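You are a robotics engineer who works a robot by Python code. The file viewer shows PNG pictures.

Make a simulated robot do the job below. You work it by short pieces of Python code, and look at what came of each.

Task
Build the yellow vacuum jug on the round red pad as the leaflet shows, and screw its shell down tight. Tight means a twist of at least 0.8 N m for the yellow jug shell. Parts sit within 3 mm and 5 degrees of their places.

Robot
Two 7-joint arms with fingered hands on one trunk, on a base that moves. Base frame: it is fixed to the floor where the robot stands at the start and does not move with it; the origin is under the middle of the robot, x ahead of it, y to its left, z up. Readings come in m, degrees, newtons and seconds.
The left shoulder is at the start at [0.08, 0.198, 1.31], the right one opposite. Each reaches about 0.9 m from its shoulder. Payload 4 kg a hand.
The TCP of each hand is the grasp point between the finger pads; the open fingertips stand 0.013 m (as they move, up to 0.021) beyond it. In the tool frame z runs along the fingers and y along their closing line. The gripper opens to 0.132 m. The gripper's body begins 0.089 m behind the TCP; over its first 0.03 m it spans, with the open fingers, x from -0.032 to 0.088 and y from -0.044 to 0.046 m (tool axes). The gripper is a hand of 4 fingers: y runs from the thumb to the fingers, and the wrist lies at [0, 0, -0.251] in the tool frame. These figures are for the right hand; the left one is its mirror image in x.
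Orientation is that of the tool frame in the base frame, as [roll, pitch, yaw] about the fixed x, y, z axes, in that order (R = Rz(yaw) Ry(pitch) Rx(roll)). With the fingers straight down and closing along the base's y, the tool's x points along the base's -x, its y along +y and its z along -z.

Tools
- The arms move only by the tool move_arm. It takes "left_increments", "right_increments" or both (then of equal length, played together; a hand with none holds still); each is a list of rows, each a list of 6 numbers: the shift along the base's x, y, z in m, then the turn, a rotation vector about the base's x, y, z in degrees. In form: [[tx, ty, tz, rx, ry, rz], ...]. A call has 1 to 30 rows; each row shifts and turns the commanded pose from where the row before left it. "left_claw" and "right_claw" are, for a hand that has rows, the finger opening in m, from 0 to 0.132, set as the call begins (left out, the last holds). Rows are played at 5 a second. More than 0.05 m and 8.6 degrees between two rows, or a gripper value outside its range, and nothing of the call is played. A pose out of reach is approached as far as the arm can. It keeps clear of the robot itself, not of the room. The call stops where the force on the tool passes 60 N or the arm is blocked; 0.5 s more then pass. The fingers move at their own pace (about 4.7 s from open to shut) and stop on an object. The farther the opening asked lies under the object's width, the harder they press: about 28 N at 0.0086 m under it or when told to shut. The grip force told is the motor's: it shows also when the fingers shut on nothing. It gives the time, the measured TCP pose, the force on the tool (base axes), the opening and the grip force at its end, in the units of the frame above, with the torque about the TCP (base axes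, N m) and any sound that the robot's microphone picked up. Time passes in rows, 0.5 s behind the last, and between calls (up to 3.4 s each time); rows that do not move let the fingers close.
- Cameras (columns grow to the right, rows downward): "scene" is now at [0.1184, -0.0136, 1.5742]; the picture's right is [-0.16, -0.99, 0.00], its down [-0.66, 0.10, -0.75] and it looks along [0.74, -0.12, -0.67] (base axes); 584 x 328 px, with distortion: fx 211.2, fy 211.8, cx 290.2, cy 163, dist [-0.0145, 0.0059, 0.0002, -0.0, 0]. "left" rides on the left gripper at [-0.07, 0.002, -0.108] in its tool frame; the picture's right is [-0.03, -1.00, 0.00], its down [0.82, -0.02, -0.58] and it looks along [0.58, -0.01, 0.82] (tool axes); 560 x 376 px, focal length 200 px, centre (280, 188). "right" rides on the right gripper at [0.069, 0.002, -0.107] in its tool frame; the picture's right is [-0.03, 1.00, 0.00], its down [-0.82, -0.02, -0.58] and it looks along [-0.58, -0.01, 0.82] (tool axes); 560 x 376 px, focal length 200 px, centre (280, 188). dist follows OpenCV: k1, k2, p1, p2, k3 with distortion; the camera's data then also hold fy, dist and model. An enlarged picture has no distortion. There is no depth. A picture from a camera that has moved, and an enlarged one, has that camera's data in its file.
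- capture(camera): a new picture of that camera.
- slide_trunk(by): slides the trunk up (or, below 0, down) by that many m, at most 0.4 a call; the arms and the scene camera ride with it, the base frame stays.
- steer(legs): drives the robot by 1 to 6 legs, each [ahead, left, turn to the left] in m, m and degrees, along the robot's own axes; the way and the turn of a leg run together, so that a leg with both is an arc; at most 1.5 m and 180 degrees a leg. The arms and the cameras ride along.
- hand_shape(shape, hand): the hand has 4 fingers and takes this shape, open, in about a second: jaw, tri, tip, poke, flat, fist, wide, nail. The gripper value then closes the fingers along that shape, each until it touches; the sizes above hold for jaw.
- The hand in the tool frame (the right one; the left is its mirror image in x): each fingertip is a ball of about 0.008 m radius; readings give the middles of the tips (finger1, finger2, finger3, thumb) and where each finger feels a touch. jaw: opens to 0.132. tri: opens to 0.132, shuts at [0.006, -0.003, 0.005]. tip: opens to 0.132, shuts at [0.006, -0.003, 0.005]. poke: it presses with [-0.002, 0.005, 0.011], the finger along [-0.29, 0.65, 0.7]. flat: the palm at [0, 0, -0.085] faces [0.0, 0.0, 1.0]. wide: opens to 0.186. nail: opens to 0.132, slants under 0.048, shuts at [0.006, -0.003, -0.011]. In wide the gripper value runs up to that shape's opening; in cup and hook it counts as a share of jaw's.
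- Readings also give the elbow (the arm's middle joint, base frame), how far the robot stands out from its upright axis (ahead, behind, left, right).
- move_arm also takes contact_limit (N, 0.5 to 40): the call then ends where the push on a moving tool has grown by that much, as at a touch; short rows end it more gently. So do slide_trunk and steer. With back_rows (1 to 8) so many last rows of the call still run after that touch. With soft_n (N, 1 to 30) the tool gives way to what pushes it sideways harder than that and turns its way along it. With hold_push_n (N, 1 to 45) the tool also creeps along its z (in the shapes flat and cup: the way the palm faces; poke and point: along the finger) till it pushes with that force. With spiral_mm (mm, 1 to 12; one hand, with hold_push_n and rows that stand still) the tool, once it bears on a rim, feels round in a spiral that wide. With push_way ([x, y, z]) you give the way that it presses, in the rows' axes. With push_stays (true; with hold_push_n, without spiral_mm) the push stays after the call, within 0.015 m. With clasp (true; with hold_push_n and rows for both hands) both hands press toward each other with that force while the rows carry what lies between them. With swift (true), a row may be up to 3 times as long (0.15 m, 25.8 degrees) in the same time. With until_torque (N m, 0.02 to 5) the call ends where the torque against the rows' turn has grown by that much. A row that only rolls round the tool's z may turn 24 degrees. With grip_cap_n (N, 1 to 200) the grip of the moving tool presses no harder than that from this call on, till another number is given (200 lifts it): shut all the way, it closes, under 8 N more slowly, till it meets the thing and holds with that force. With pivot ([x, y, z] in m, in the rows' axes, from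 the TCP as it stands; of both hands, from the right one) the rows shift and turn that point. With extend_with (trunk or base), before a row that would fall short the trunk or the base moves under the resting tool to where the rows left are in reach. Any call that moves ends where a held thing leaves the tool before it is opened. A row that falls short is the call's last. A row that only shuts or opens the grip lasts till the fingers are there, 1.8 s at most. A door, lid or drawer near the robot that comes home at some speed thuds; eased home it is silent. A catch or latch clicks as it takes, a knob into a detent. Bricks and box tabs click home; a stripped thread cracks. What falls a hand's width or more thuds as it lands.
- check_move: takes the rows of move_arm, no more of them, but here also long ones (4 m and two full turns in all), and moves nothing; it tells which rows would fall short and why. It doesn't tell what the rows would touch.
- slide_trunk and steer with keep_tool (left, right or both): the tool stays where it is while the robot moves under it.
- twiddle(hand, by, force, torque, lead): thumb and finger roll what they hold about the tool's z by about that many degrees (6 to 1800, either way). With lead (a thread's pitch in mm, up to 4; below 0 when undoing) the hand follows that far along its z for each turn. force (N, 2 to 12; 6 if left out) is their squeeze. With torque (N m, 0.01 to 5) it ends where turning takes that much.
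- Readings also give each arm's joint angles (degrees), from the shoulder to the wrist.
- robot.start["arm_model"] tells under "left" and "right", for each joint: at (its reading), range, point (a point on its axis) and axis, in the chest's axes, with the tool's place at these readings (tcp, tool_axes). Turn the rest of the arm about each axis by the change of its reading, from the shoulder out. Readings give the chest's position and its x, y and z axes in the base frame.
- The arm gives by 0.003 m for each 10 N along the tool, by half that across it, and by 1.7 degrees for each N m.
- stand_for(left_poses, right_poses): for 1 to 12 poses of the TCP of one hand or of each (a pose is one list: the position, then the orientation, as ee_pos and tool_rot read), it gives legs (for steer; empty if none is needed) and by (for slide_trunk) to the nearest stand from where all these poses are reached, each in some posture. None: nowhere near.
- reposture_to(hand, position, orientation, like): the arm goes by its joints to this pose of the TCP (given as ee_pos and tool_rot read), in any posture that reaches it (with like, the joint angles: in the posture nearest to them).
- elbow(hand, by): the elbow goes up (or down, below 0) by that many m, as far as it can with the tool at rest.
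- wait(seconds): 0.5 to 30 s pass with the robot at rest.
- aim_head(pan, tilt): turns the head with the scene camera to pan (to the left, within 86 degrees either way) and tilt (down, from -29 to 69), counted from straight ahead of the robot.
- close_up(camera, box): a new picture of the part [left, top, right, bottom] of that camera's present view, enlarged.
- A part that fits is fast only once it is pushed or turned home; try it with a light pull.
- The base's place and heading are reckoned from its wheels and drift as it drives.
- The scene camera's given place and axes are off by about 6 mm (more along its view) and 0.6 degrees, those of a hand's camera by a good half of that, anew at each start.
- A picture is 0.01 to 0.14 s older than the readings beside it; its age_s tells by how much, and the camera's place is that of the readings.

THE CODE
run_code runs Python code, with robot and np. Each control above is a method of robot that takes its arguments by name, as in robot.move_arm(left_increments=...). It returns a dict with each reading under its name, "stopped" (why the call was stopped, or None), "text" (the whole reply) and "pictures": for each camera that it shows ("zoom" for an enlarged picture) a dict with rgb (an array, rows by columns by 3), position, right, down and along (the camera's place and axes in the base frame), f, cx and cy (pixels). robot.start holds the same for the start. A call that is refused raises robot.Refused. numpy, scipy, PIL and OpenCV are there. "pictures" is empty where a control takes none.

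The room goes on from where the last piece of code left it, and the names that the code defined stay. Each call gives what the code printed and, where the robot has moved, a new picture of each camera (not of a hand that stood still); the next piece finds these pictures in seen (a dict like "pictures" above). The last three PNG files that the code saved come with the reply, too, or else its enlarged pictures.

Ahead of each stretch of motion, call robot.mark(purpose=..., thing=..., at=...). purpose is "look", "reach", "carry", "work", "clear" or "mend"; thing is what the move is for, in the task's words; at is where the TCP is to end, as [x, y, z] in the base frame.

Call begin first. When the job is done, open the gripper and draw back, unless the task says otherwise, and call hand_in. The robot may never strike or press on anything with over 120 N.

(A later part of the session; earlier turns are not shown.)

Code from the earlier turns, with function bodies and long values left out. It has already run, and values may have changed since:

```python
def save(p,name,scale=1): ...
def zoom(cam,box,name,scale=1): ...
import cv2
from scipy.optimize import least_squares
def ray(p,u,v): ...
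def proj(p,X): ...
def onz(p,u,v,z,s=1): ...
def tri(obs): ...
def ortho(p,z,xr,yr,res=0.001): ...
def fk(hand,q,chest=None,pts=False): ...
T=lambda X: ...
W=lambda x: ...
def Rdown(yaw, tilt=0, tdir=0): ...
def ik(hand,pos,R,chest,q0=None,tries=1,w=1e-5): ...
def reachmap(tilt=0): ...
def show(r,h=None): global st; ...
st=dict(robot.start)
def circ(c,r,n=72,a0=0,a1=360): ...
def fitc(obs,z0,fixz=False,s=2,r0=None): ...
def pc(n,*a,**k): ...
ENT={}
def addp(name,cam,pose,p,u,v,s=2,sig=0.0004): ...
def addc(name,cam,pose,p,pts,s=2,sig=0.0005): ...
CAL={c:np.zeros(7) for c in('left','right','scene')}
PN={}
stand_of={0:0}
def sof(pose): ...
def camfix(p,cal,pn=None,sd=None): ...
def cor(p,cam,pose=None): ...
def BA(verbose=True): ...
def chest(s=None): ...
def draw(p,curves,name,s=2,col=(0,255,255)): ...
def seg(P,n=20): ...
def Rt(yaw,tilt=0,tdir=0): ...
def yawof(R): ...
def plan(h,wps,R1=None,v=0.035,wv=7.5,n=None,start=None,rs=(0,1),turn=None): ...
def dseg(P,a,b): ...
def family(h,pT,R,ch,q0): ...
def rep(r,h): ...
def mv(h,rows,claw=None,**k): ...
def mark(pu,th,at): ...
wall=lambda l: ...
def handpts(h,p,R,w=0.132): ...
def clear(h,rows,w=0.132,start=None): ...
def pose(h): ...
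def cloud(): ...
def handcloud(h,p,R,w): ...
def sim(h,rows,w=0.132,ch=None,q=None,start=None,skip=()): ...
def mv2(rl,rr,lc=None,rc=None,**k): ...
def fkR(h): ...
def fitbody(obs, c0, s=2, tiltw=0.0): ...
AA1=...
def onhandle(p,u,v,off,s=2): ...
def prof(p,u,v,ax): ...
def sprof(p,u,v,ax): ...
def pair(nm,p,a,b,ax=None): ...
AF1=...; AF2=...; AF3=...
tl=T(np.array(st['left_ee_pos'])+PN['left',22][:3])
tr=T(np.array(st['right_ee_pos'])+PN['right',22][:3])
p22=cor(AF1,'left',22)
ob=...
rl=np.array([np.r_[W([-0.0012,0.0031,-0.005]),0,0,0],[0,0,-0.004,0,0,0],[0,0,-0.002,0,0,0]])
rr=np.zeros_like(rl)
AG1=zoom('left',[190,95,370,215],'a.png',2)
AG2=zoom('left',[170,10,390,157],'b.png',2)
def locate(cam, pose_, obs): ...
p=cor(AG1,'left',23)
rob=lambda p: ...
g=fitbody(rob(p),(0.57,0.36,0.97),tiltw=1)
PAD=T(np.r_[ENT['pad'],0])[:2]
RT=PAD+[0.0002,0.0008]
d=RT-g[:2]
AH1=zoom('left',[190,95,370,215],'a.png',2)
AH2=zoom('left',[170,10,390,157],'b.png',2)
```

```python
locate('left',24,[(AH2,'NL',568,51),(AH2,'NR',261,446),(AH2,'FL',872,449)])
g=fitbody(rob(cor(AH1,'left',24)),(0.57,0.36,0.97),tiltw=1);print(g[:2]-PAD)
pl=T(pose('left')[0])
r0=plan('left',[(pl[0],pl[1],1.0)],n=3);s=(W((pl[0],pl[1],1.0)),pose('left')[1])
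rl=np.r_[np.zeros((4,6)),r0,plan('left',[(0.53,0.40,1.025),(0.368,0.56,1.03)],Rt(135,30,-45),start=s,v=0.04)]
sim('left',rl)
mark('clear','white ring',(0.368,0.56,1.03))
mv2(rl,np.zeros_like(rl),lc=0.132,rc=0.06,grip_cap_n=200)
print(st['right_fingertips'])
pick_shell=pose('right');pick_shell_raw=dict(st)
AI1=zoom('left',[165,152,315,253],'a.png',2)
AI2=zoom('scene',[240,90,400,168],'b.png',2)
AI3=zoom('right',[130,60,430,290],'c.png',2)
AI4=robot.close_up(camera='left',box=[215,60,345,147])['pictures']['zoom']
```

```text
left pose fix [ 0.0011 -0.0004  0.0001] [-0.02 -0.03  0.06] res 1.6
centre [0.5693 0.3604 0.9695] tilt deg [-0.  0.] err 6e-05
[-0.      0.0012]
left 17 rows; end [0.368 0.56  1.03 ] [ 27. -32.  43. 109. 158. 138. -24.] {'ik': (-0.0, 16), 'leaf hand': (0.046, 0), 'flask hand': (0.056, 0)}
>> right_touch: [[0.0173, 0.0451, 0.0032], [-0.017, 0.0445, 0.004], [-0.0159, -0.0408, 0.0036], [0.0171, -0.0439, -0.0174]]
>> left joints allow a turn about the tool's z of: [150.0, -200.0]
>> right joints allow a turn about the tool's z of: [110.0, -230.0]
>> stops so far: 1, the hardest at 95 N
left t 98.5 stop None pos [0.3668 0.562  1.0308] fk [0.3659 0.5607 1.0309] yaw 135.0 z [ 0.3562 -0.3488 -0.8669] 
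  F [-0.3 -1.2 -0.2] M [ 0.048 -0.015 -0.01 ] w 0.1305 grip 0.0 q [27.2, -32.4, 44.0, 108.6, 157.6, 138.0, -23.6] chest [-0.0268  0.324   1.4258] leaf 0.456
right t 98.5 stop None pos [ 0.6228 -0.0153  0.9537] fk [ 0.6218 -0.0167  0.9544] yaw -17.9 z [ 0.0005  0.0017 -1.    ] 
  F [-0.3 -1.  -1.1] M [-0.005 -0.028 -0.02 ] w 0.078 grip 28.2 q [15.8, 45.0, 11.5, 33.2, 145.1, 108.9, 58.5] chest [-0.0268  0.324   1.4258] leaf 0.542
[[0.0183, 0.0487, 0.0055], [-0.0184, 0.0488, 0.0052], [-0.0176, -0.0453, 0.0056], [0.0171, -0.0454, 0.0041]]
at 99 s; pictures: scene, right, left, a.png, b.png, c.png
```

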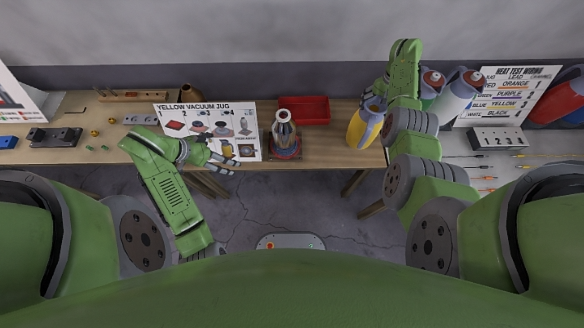

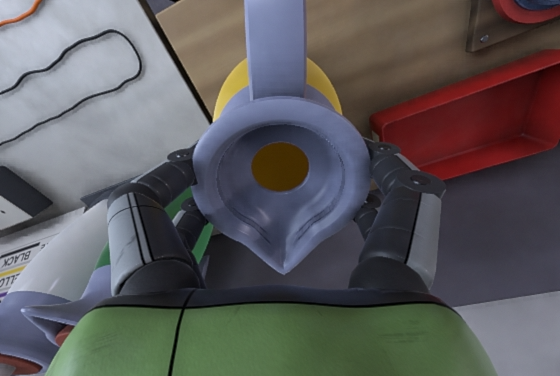

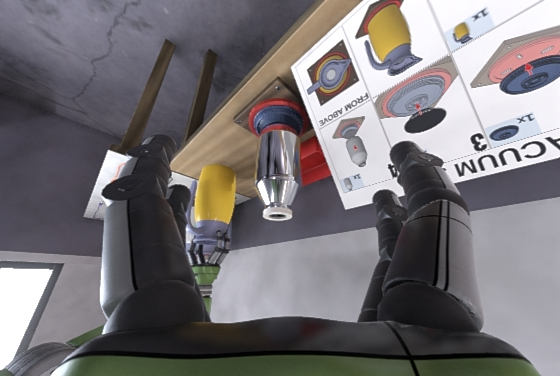

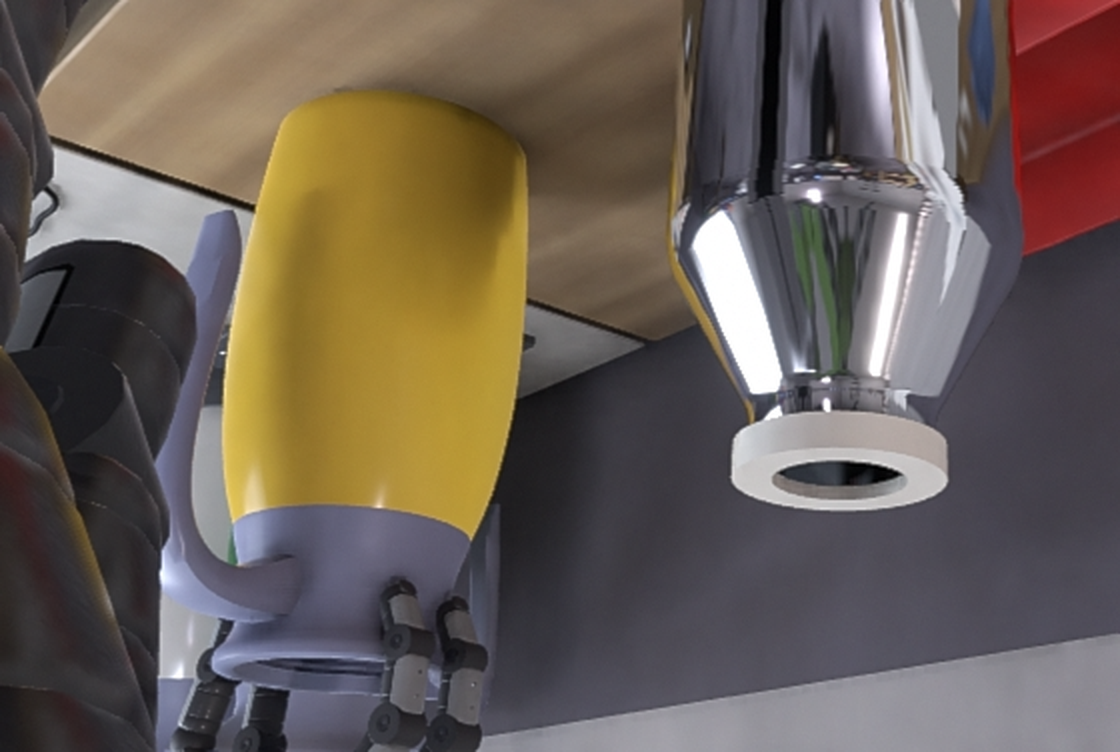

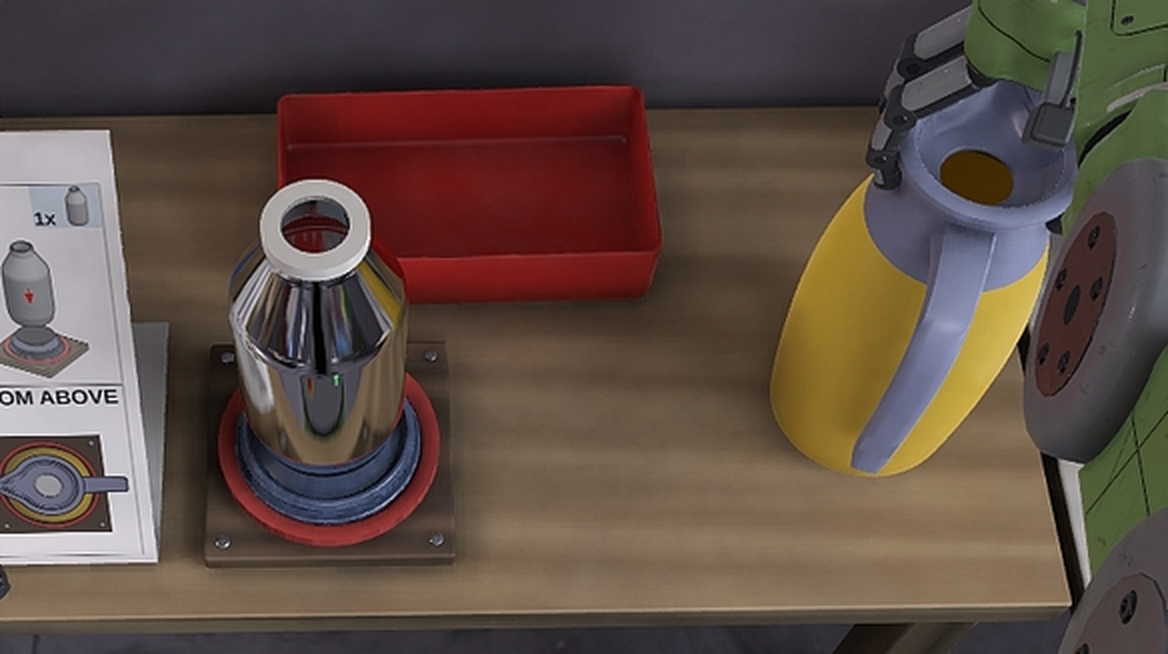

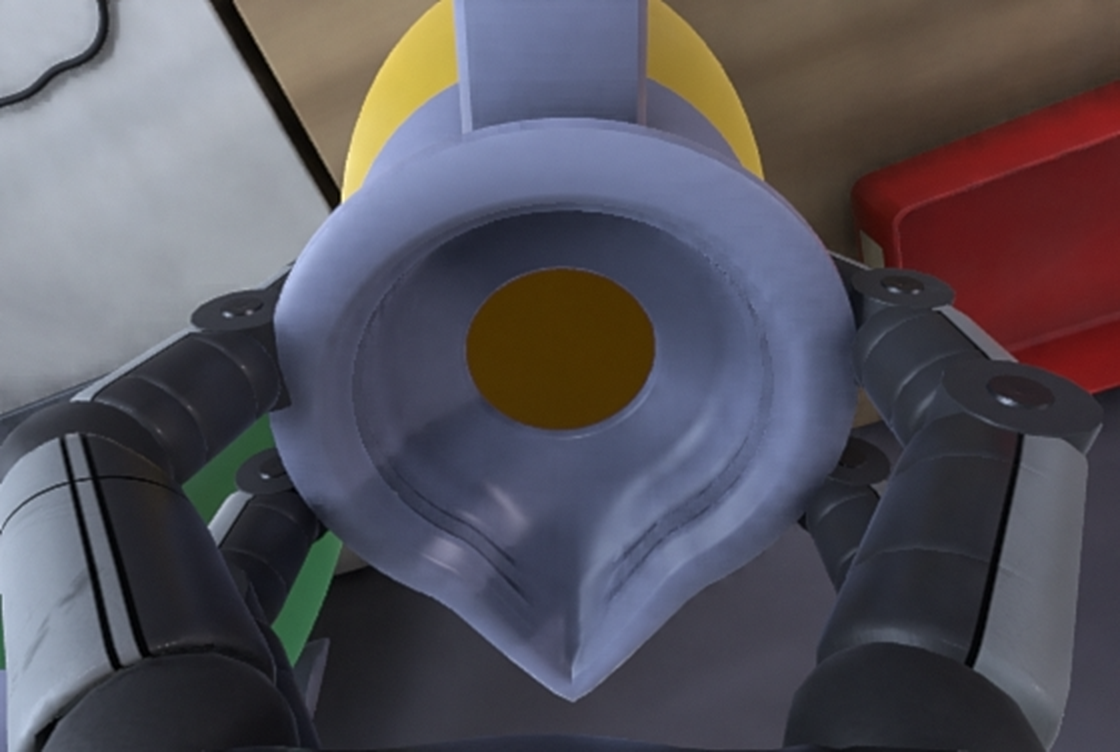

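```python
SH=None
rr=plan('right',[(0.6224,-0.014,1.0),(0.626,0.01,1.10),(0.63,0.11,1.215),(0.617,0.24,1.247),(PAD[0],PAD[1],1.243)],Rt(222),v=0.035,wv=8.5,turn=1,rs=(0.02,1))
print(len(rr))
if len(rr)>30:
    a=plan('right',[(0.6224,-0.014,1.0),(0.626,0.01,1.10),(0.63,0.11,1.215),(0.617,0.24,1.247),(PAD[0],PAD[1],1.243)],None,n=30)
    w=np.r_[0,3,7,[8.5]*24,8,6,3];a[:,5]=w;rr=a;print('turn',w.sum())
sim('right',rr,0.08)
P=T(pose('right')[0]+np.cumsum(rr[:,:3],0));print(np.c_[np.linalg.norm(P[:,:2]-PAD,axis=1),P[:,2]-0.255].round(3).tolist())
print(robot.check_move(right_increments=rr.tolist())['text'])
```

```text
31
turn 231.0
right 30 rows; end [0.5693 0.3592 1.243 ] [ -23.   48.   63.    3.  118.  150. -161.] {'ik': (-0.0, 29)}
[[0.378, 0.705], [0.378, 0.719], [0.377, 0.739], [0.376, 0.759], [0.373, 0.779], [0.368, 0.8], [0.363, 0.819], [0.356, 0.838], [0.349, 0.856], [0.34, 0.874], [0.329, 0.892], [0.316, 0.909], [0.302, 0.925], [0.287, 0.94], [0.271, 0.951], [0.256, 0.96], [0.239, 0.967], [0.221, 0.974], [0.201, 0.98], [0.181, 0.986], [0.161, 0.989], [0.141, 0.992], [0.121, 0.992], [0.102, 0.992], [0.082, 0.992], [0.062, 0.991], [0.042, 0.991], [0.021, 0.99], [0.006, 0.989], [0.0, 0.988]]
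every row is in reach
right fingertips at the last pose, as now bent (base frame): [[0.688, -0.085, 1.238], [0.652, -0.084, 1.238], [0.656, 0.01, 1.238], [0.692, 0.01, 1.238]]
at 99 s; pictures: scene
```

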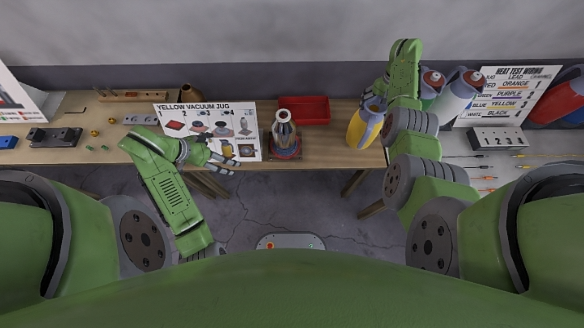

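```python
a=plan('right',[(0.6224,-0.014,1.0),(0.626,0.01,1.10),(0.63,0.11,1.215),(0.62,0.215,1.246)],None,n=21)
a[:,5]=np.r_[0,3,7,[8.5]*17,6]
mark('carry','yellow jug shell',(*PAD,0.995))
mv('right',a)
AJ1=zoom('right',[130,60,430,290],'a.png',2)
AJ2=zoom('left',[165,180,345,325],'b.png',2)
```

```text
>> right_touch: [[0.0165, 0.0448, 0.0034], [-0.0167, 0.0448, 0.0035], [-0.0172, -0.0397, 0.0042], [0.0175, -0.0454, -0.0182]]
>> right joints allow a turn about the tool's z of: [290.0, -60.0]
>> stops so far: 1, the hardest at 95 N
right t 103.7 stop None pos [0.6187 0.2169 1.2467] fk [0.6176 0.218  1.2472] yaw 142.7 z [ 0.0014 -0.0011 -1.    ] 
  F [-0.   0.2 -1.9] M [0.013 0.034 0.   ] w 0.0779 grip 28.0 q [-7.5, 49.4, 58.3, 8.0, 113.3, 155.4, -110.4] chest [-0.0265  0.3273  1.4234] leaf 0.569
at 104 s; pictures: scene, right, a.png, b.png
```

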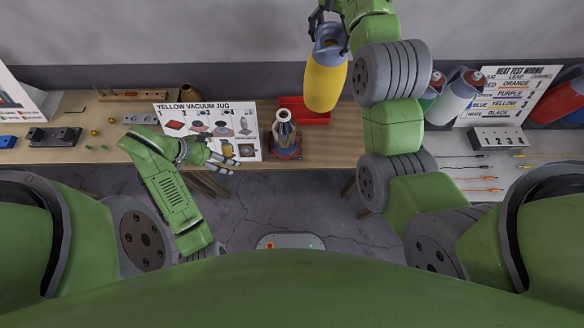

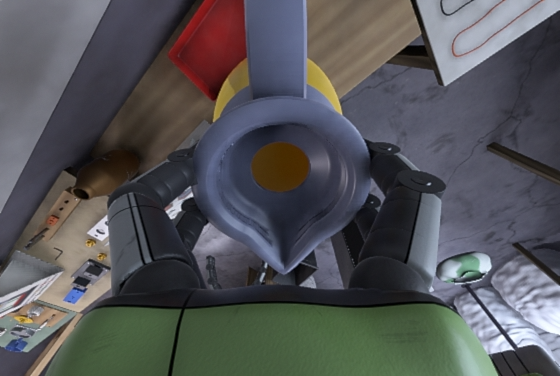

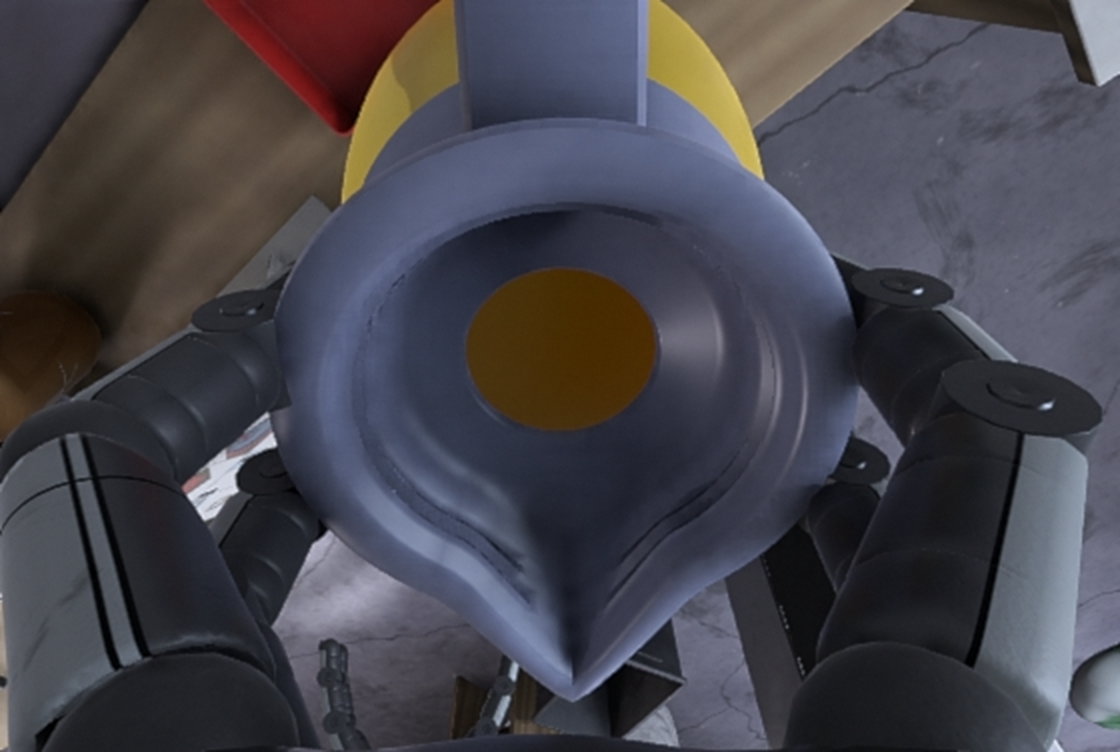

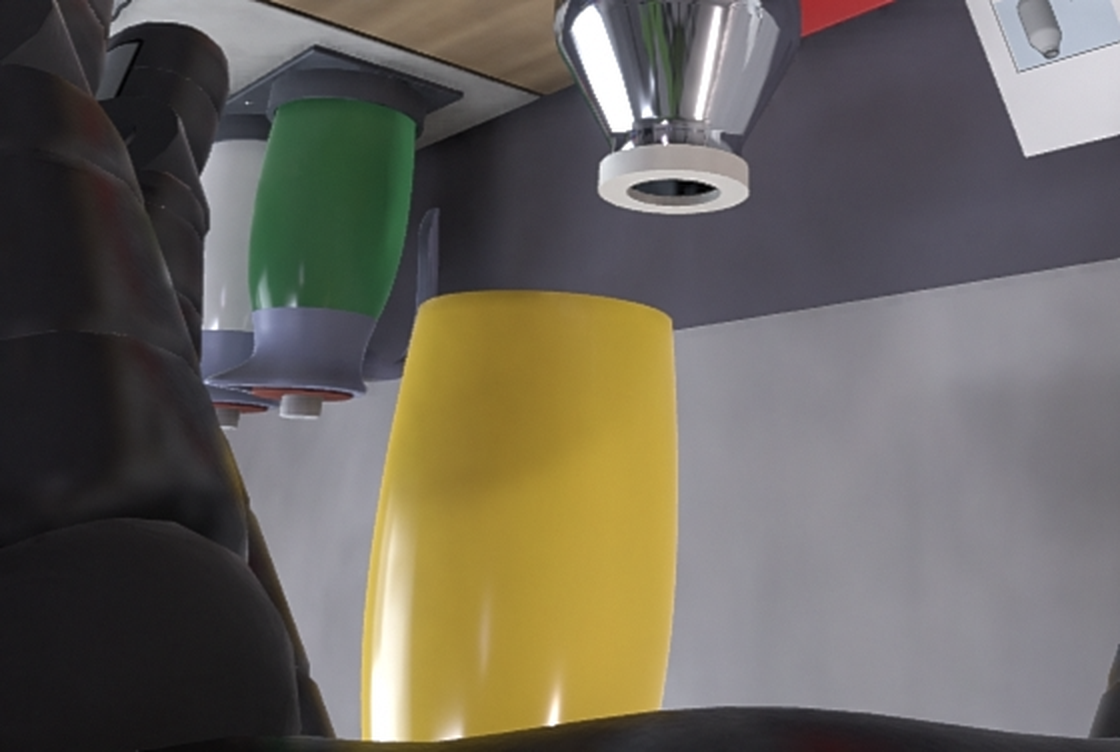

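```python
a=plan('right',[(0.595,0.30,1.246),(PAD[0]+0.002,PAD[1]-0.004,1.238),(PAD[0],PAD[1],1.215),(PAD[0],PAD[1],1.19)],Rt(220),v=0.024,wv=8.5)
sim('right',a,0.08)
t=robot.check_move(right_increments=a.tolist())['text'];print(t)
if t.startswith('every row'):
    mv('right',a)
    AK1=zoom('left',[190,160,370,322],'a.png',2)
    AK2=zoom('scene',[230,25,340,165],'b.png',2)
    AK3=zoom('left',[215,65,345,152],'c.png',2)
```

```text
right 12 rows; end [0.5693 0.3592 1.19  ] [ -23.   40.   65.    5.  125.  142. -161.] {'ik': (-0.0, 11)}
every row is in reach
right fingertips at the last pose, as now bent (base frame): [[0.694, -0.085, 1.184], [0.658, -0.088, 1.184], [0.65, 0.005, 1.184], [0.686, 0.009, 1.184]]
>> right_touch: [[0.0163, 0.0449, 0.0045], [-0.0167, 0.045, 0.0043], [-0.0172, -0.0404, 0.0035], [0.0177, -0.0448, -0.018]]
>> right joints allow a turn about the tool's z of: [350.0, -10.0]
>> stops so far: 1, the hardest at 95 N
right t 107.3 stop None pos [0.5706 0.3593 1.1896] fk [0.57   0.3594 1.1905] yaw -140.0 z [-0.0029 -0.0047 -1.    ] 
  F [ 0.  -0.2 -2.4] M [-0.003  0.022  0.02 ] w 0.0779 grip 27.8 q [-22.6, 39.2, 61.4, 11.1, 121.5, 145.7, -164.3] chest [-0.0264  0.3279  1.427 ] leaf 0.493
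at 107 s; pictures: scene, right, a.png, b.png, c.png
```

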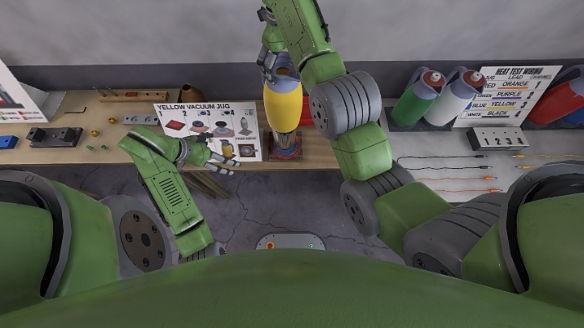

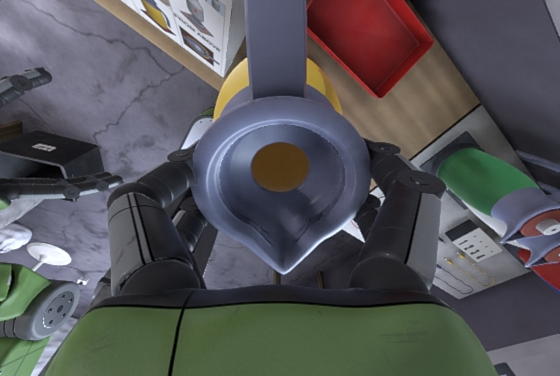

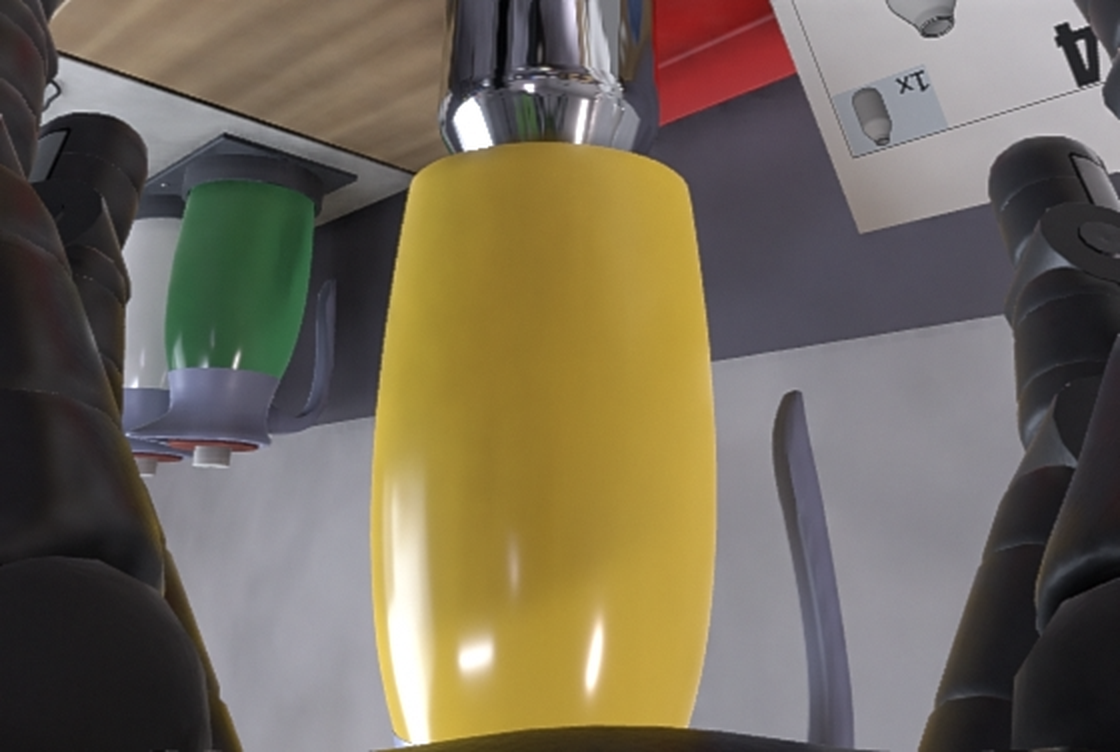

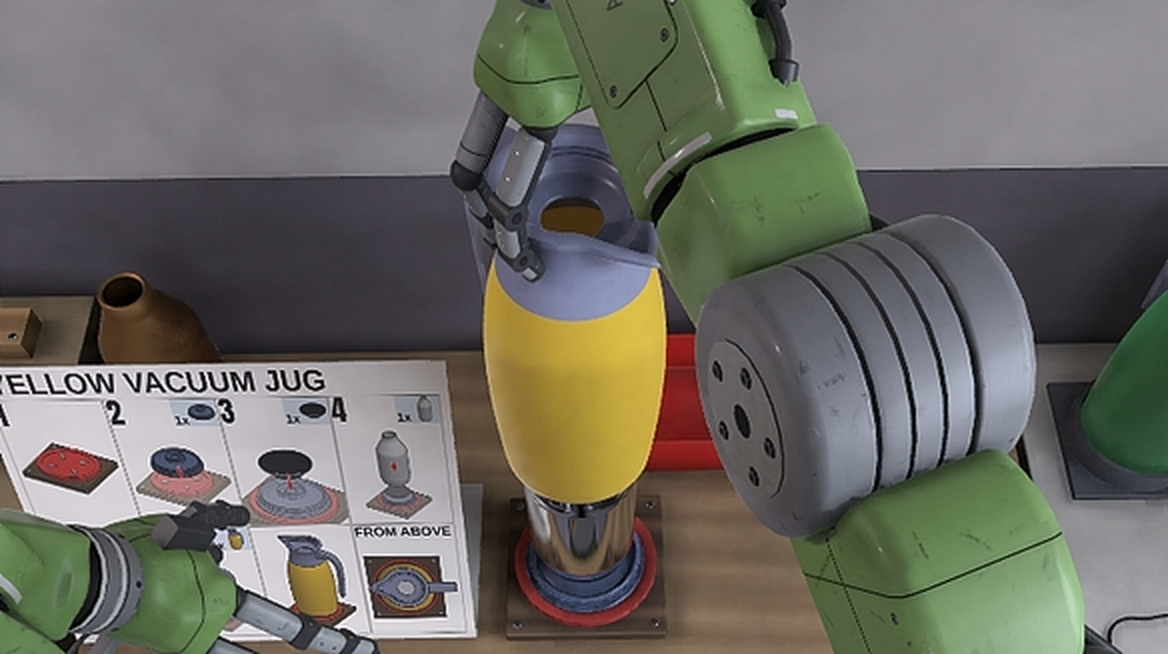

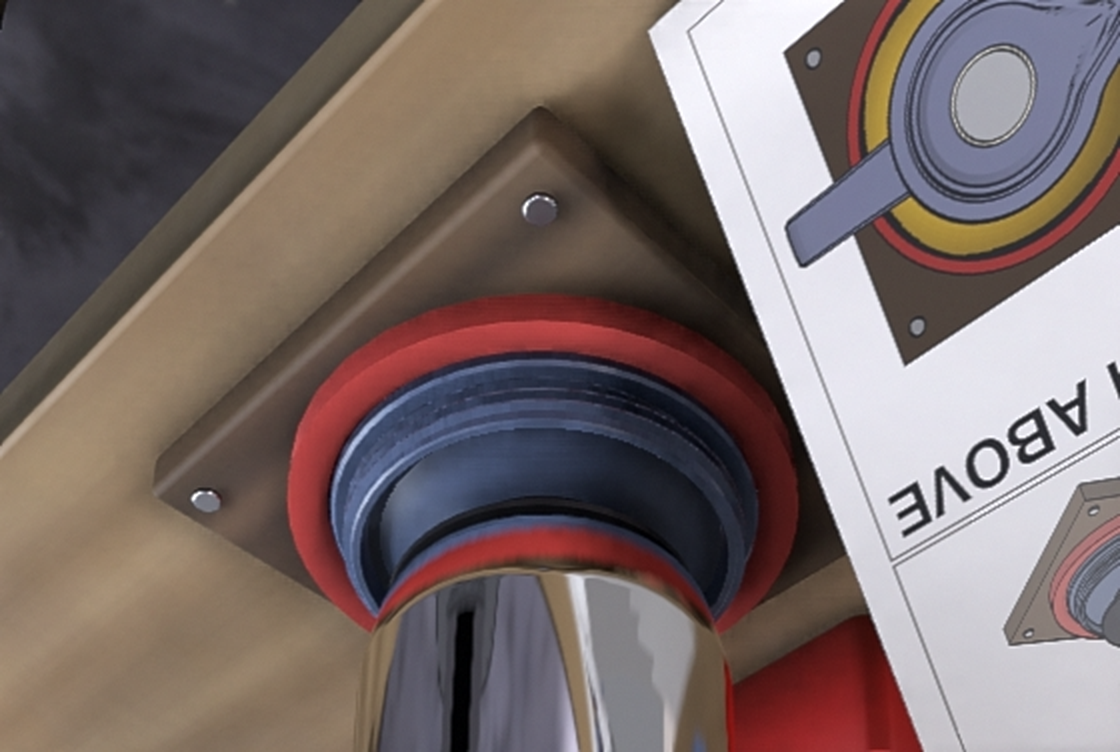

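```python
def screws(p,cam,names):
    q=cor(p,cam);out=[];im=p['rgb'].astype(float)
    for n in names:
        u,v=proj(q,ENT[n])[0];rad=0.0085*p['f']/np.linalg.norm(ENT[n]-q['position'])
        Y,X=np.mgrid[:im.shape[0],:im.shape[1]];m=(X+0.5-u)**2+(Y+0.5-v)**2<rad**2
        if m.sum()<10: continue
        b=im[...,2];bg=np.percentile(b[m],30);w=np.clip((b-bg-12)/25,0,1)*m
        if w.sum()>3: out.append((p,n,2*((w*X).sum()/w.sum()+0.5),2*((w*Y).sum()/w.sum()+0.5)))
    return out
def outline(p,cam,pose_):
    q=cor(p,cam,pose_);im=p['rgb'].astype(float);y=(np.minimum(im[...,0],im[...,1]*1.25)-im[...,2])/(im[...,0]+20)
    m=(y>0.52).astype(np.uint8);n,lab,stt,_=cv2.connectedComponentsWithStats(cv2.morphologyEx(m,cv2.MORPH_OPEN,np.ones((3,3))))
    m=np.isin(lab,[i for i in range(1,n) if stt[i,4]>0.1*stt[1:,4].max()]);L=[];R_=[]
    for v in np.where(m.any(1))[0]:
        xs=np.where(m[v])[0];a,b=xs[0],xs[-1]
        if a<5 or b>im.shape[1]-6 or b-a<20:continue
        g=im[v,:,1]-im[v,:,2]
        fa=np.clip((g[a-2:a+2]-g[a-3])/(g[a+2]-g[a-3]+1e-6),0,1).sum();fb=np.clip((g[b-1:b+3]-g[b+3])/(g[b-2]-g[b+3]+1e-6),0,1).sum()
        A_=sprof(q,2*(a+2-fa),2*v+1,ENT['pad']);B_=sprof(q,2*(b-1+fb),2*v+1,ENT['pad']);L.append(A_[:2]);R_.append(B_[:2]);nn=A_[2]+B_[2]
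    L=np.array(L);R_=np.array(R_);L=L[L[:,1].argsort()];R_=R_[R_[:,1].argsort()]
    return L,R_,T(np.r_[nn/np.linalg.norm(nn),0])[:2]
POSE=[30]
def shellaxis(zb,lbox,sbox,lo=(0.015,0.06),hi=(0.17,0.19)):
    POSE[0]+=1;k=POSE[0];stand_of[k]=3
    cz=lambda c,b:robot.close_up(camera=c,box=b)['pictures']['zoom']
    locate('left',k,screws(cz('left',[215,65,345,152]),'left',['NL','NR']));locate('scene',k,screws(cz('scene',[255,130,315,165]),'scene',['NL','NR']))
    res=[]
    for i,(c,b) in enumerate((('left',lbox),('scene',sbox))):
        p=cz(c,b);save(p,'ab'[i]+'.png',2);L,R_,n=outline(p,c,k)
        z=np.linspace(max(zb+lo[i],L[0,1],R_[0,1]),min(zb+hi[i],L[-1,1],R_[-1,1]),30);off=(np.interp(z,L[:,1],L[:,0])+np.interp(z,R_[:,1],R_[:,0]))/2
        f=np.polyfit(z-zb,off,1);print(c,'dir',n.round(2),'bottom off %.4f tilt %.2f deg  scatter %.4f'%(f[1],np.degrees(f[0]),np.std(off-np.polyval(f,z-zb))));res.append((n,f))
    Nn=np.array([r[0] for r in res]);o=np.linalg.solve(Nn,[r[1][1] for r in res]);t=np.linalg.solve(Nn,[r[1][0] for r in res])
    print('bottom off',o,'tilt',np.degrees(t).round(2),'neck off',o+0.255*t);return o,t
o,t=shellaxis(0.935,[200,175,360,320],[245,70,325,140])
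p,R=pose('right');print('by arm: neck',T(p+R@[0,0.0016,0])[:2]-PAD,'bottom',T(p+R@pick_shell[1].T@(np.r_[ENT['shell'],0.699]-pick_shell[0]))[:2]-PAD, T(fkR('right')[:,2]))
q=cor(AK1,'left',POSE[0]);print([np.round(sprof(q,u,v,W([*(PAD+o+0.12*t),0])[:2])[:2],4).tolist() for u,v in[(802,395),(821,520),(838,600),(850,700)]])
```

```text
left pose fix [ 0.0012  0.0008 -0.0001] [ 0.06 -0.04  0.01] res 1.2
scene pose fix [ 0.0001 -0.0001 -0.0001] [-0.   -0.   -0.02] res 0.6
left dir [0.74 0.67] bottom off 0.0001 tilt 2.32 deg  scatter 0.0031
scene dir [-0.07  1.  ] bottom off -0.0123 tilt 3.84 deg  scatter 0.0018
bottom off [ 0.0106 -0.0116] tilt [-0.32  3.83] neck off [0.0091 0.0055]
by arm: neck [ 0.0023 -0.0011] bottom [-0.0002 -0.0001] [ 0.0002 -0.0031 -1.    ]
[[0.1052, 1.0277], [0.1077, 1.0743], [0.1109, 1.1014], [0.1114, 1.1329]]
at 107 s; pictures: a.png, b.png
```

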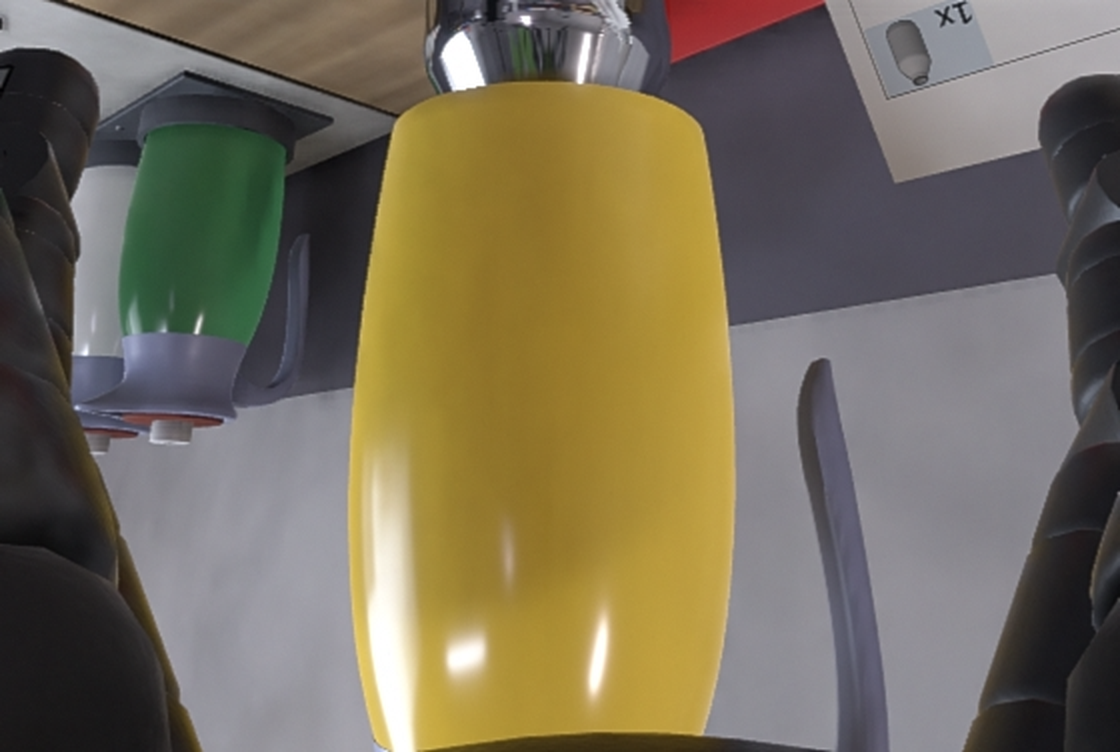

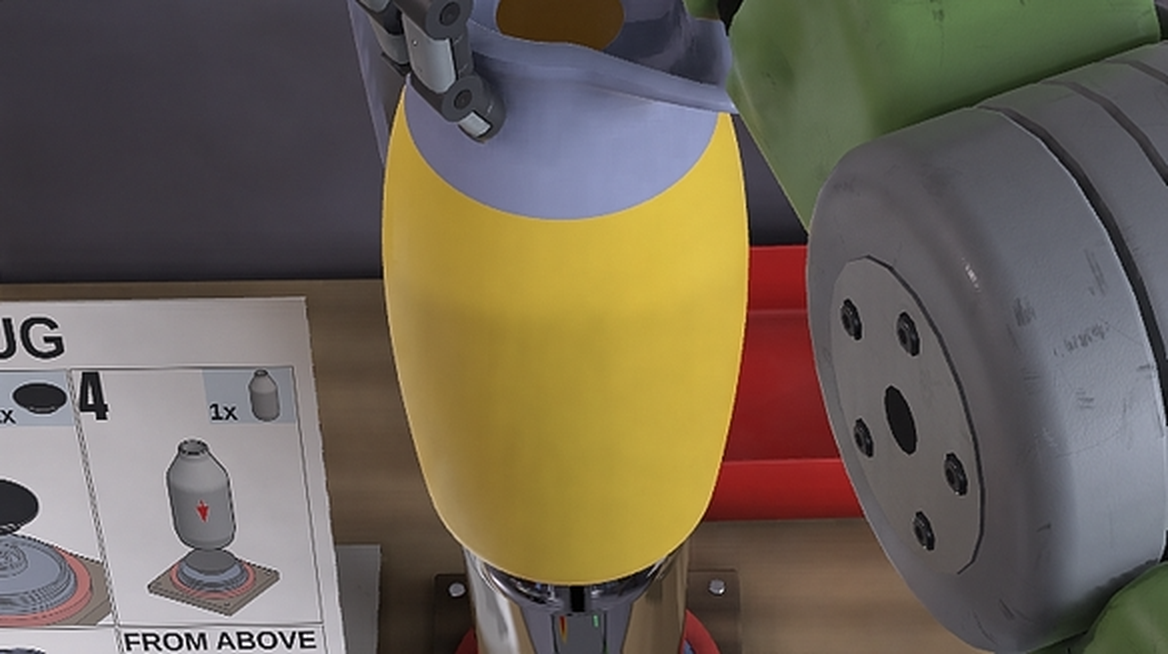

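```python
from scipy.ndimage import map_coordinates, gaussian_filter1d
PZ=np.array([0,0.057,0.08,0.11,0.145,0.177,0.209]);PR=np.array([0.0632,0.0688,0.0702,0.0705,0.068,0.0625,0.0538]);pf=np.polyfit(PZ,PR,3)
def outline2(p,cam,pose_,zb,zs,dbg=None):
    q=cor(p,cam,pose_);im=p['rgb'].astype(float);ax=ENT['pad'];d=ax-q['position'][:2];D=np.linalg.norm(d);d/=D;n=np.array([-d[1],d[0]]);out=[];pts=[]
    for z in zs:
        e=[]
        for sg in(-1,1):
            r0=np.polyval(pf,z);s=np.linspace(r0-0.008,r0+0.010,91);X=np.c_[ax+np.outer(sg*s,n),np.full(len(s),zb+z)];uv=proj(q,X)-0.5
            c=np.stack([map_coordinates(im[...,k],[uv[:,1],uv[:,0]],order=1,mode='nearest') for k in range(3)],1)
            g=np.linalg.norm(gaussian_filter1d(c,2,axis=0,order=1),axis=1);i=g.argmax();w=np.clip(g-0.5*g[i],0,None)*(np.abs(np.arange(len(s))-i)<8);e.append((w*s).sum()/w.sum());pts.append(np.r_[ax+sg*e[-1]*n,zb+z])
        out.append((z,(e[1]-e[0])/2,(e[1]+e[0])/2))
    if dbg: draw(q,[np.array(pts)],dbg,col=(255,0,255))
    return np.array(out),T(np.r_[n,0])[:2]
def shellaxis(zb,lbox,sbox,lo=(0.01,0.02),hi=(0.17,0.19)):
    POSE[0]+=1;k=POSE[0];stand_of[k]=3
    cz=lambda c,b:robot.close_up(camera=c,box=b)['pictures']['zoom']
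    locate('left',k,screws(cz('left',[215,65,345,152]),'left',['NL','NR']));locate('scene',k,screws(cz('scene',[255,130,315,165]),'scene',['NL','NR']))
    res=[]
    for i,(c,b) in enumerate((('left',lbox),('scene',sbox))):
        O,n=outline2(cz(c,b),c,k,zb,np.linspace(lo[i],hi[i],40),'ab'[i]+'.png')
        f=least_squares(lambda f:np.polyval(f,O[:,0])-O[:,1],[0,0],loss='cauchy',f_scale=0.0003).x
        print(c,'dir',n.round(2),'bottom off %.4f tilt %.2f deg  scatter %.4f'%(f[1],np.degrees(f[0]),np.median(np.abs(O[:,1]-np.polyval(f,O[:,0])))));res.append((n,f))
    Nn=np.array([r[0] for r in res]);o=np.linalg.solve(Nn,[r[1][1] for r in res]);t=np.linalg.solve(Nn,[r[1][0] for r in res])
    print('bottom off',o,'tilt',np.degrees(t).round(2),'neck off',o+0.255*t);return o,t
o,t=shellaxis(0.935,[200,175,360,320],[245,70,325,140])
```

```text
left pose fix [ 0.0012  0.0008 -0.0001] [ 0.06 -0.04  0.01] res 1.3
scene pose fix [ 0.0001 -0.0001 -0.0001] [-0.   -0.   -0.02] res 0.5
left dir [0.7  0.71] bottom off 0.0029 tilt -0.11 deg  scatter 0.0000
scene dir [-0.06  1.  ] bottom off 0.0016 tilt -0.61 deg  scatter 0.0000
bottom off [0.0023 0.0018] tilt [ 0.43 -0.58] neck off [ 0.0042 -0.0008]
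at 107 s; pictures: a.png, b.png
```

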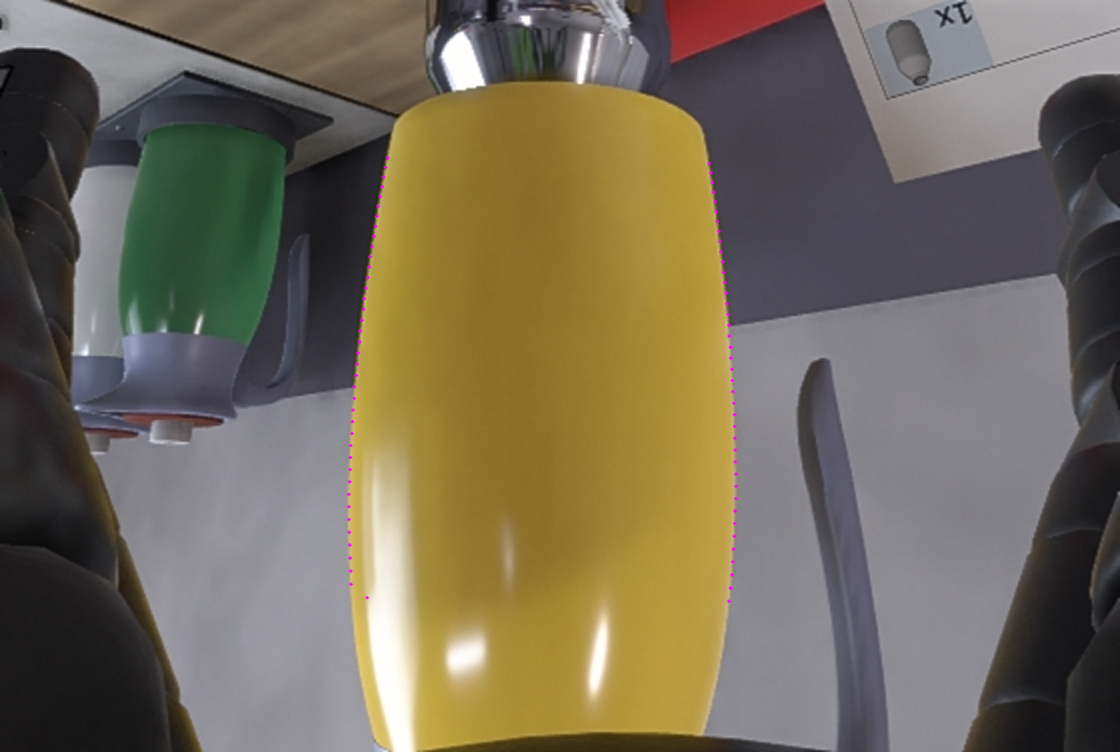

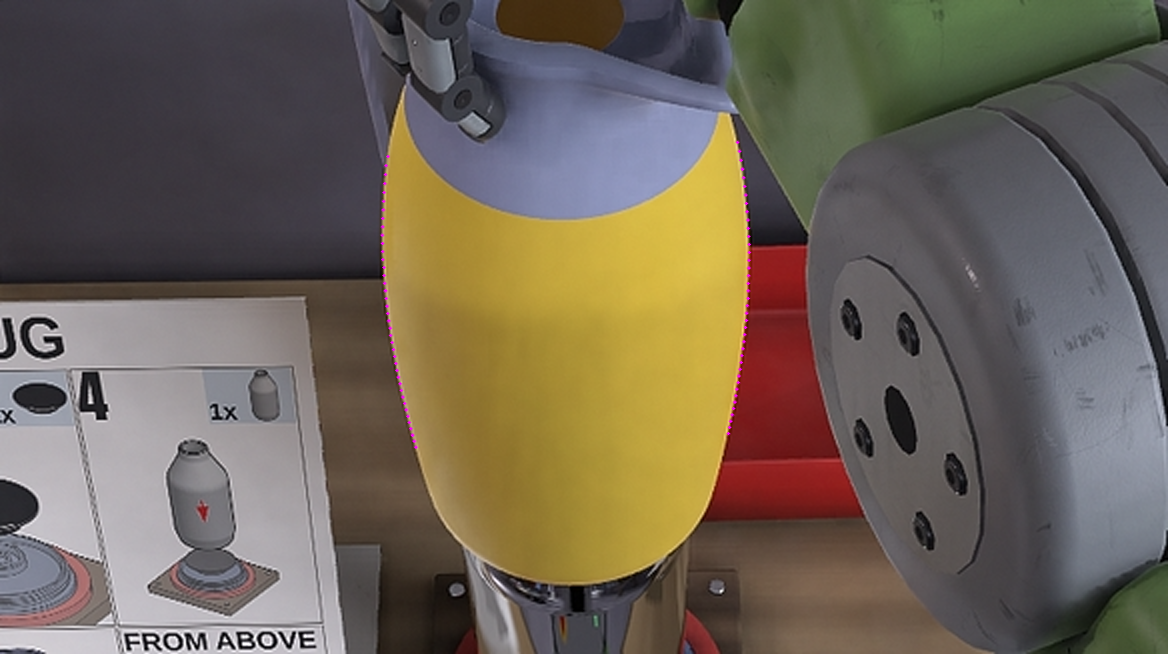

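```python
k=POSE[0];p=cor(AK3,'left',k);b0,nl=pair('pad',p,(287,497),(798,500));pair('base',p,(330,507),(758,510));pair('flask',cor(AK1,'left',k),(438,120),(659,122))
bias=np.array([b0/nl[0],0]);o2=o-bias;print(o2)
def correct(o,t,target,L=0.255):
    rv=np.degrees(W([t[1],-t[0],0]));sh=np.array(target)-(o+L*t);return np.r_[W([*sh,0]),rv]
c=correct(0.75*o2+0.25*np.array([-0.0002,-0.0001]),0.8*t+0.2*np.array([0.0025,-0.001])/0.255,(0.0003,0.0014));print(T(c[:3]),T(c[3:]))
rows=np.array([c/2,c/2,0*c]);rows[:,2]=[-0.008,-0.009,-0.007]
mv('right',rows)
o,t=shellaxis(pose('right')[0][2]-0.255,[200,165,360,315],[245,70,325,140])
```

```text
pad off 0.0005 r 0.0760 z 0.729 dir [0.7  0.71]
base off 0.0009 r 0.0638 z 0.729 dir [0.7  0.71]
flask off 0.0018 r 0.0525 z 0.902 dir [0.7  0.71]
[0.0015 0.0018]
[-0.0028  0.0024  0.    ] [-0.5115 -0.4542  0.    ]
>> right_touch: [[0.0172, 0.0453, 0.0039], [-0.0175, 0.0459, 0.0048], [-0.0172, -0.041, 0.0038], [0.0177, -0.0453, -0.0181]]
>> right joints allow a turn about the tool's z of: [350.0, -10.0]
>> stops so far: 1, the hardest at 95 N
right t 108.4 stop None pos [0.5676 0.3599 1.1649] fk [0.5667 0.361  1.1659] yaw -139.7 z [ 0.005  -0.014  -0.9999] 
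  F [ 0.6 -0.5 -2.1] M [-0.031  0.027 -0.03 ] w 0.0779 grip 28.2 q [-23.2, 35.4, 60.9, 14.3, 122.7, 143.2, -162.5] chest [-0.0262  0.3281  1.427 ] leaf 0.472
left pose fix [ 0.0015 -0.0006  0.0001] [ 0.04 -0.05 -0.04] res 3.4
scene pose fix [ 0.0001 -0.0001 -0.0001] [-0.01 -0.   -0.02] res 0.6
left dir [0.71 0.71] bottom off 0.0014 tilt 0.03 deg  scatter 0.0000
scene dir [-0.06  1.  ] bottom off 0.0010 tilt -0.14 deg  scatter 0.0000
bottom off [0.0009 0.0011] tilt [ 0.17 -0.13] neck off [0.0017 0.0005]
at 108 s; pictures: scene, right, a.png, b.png
```

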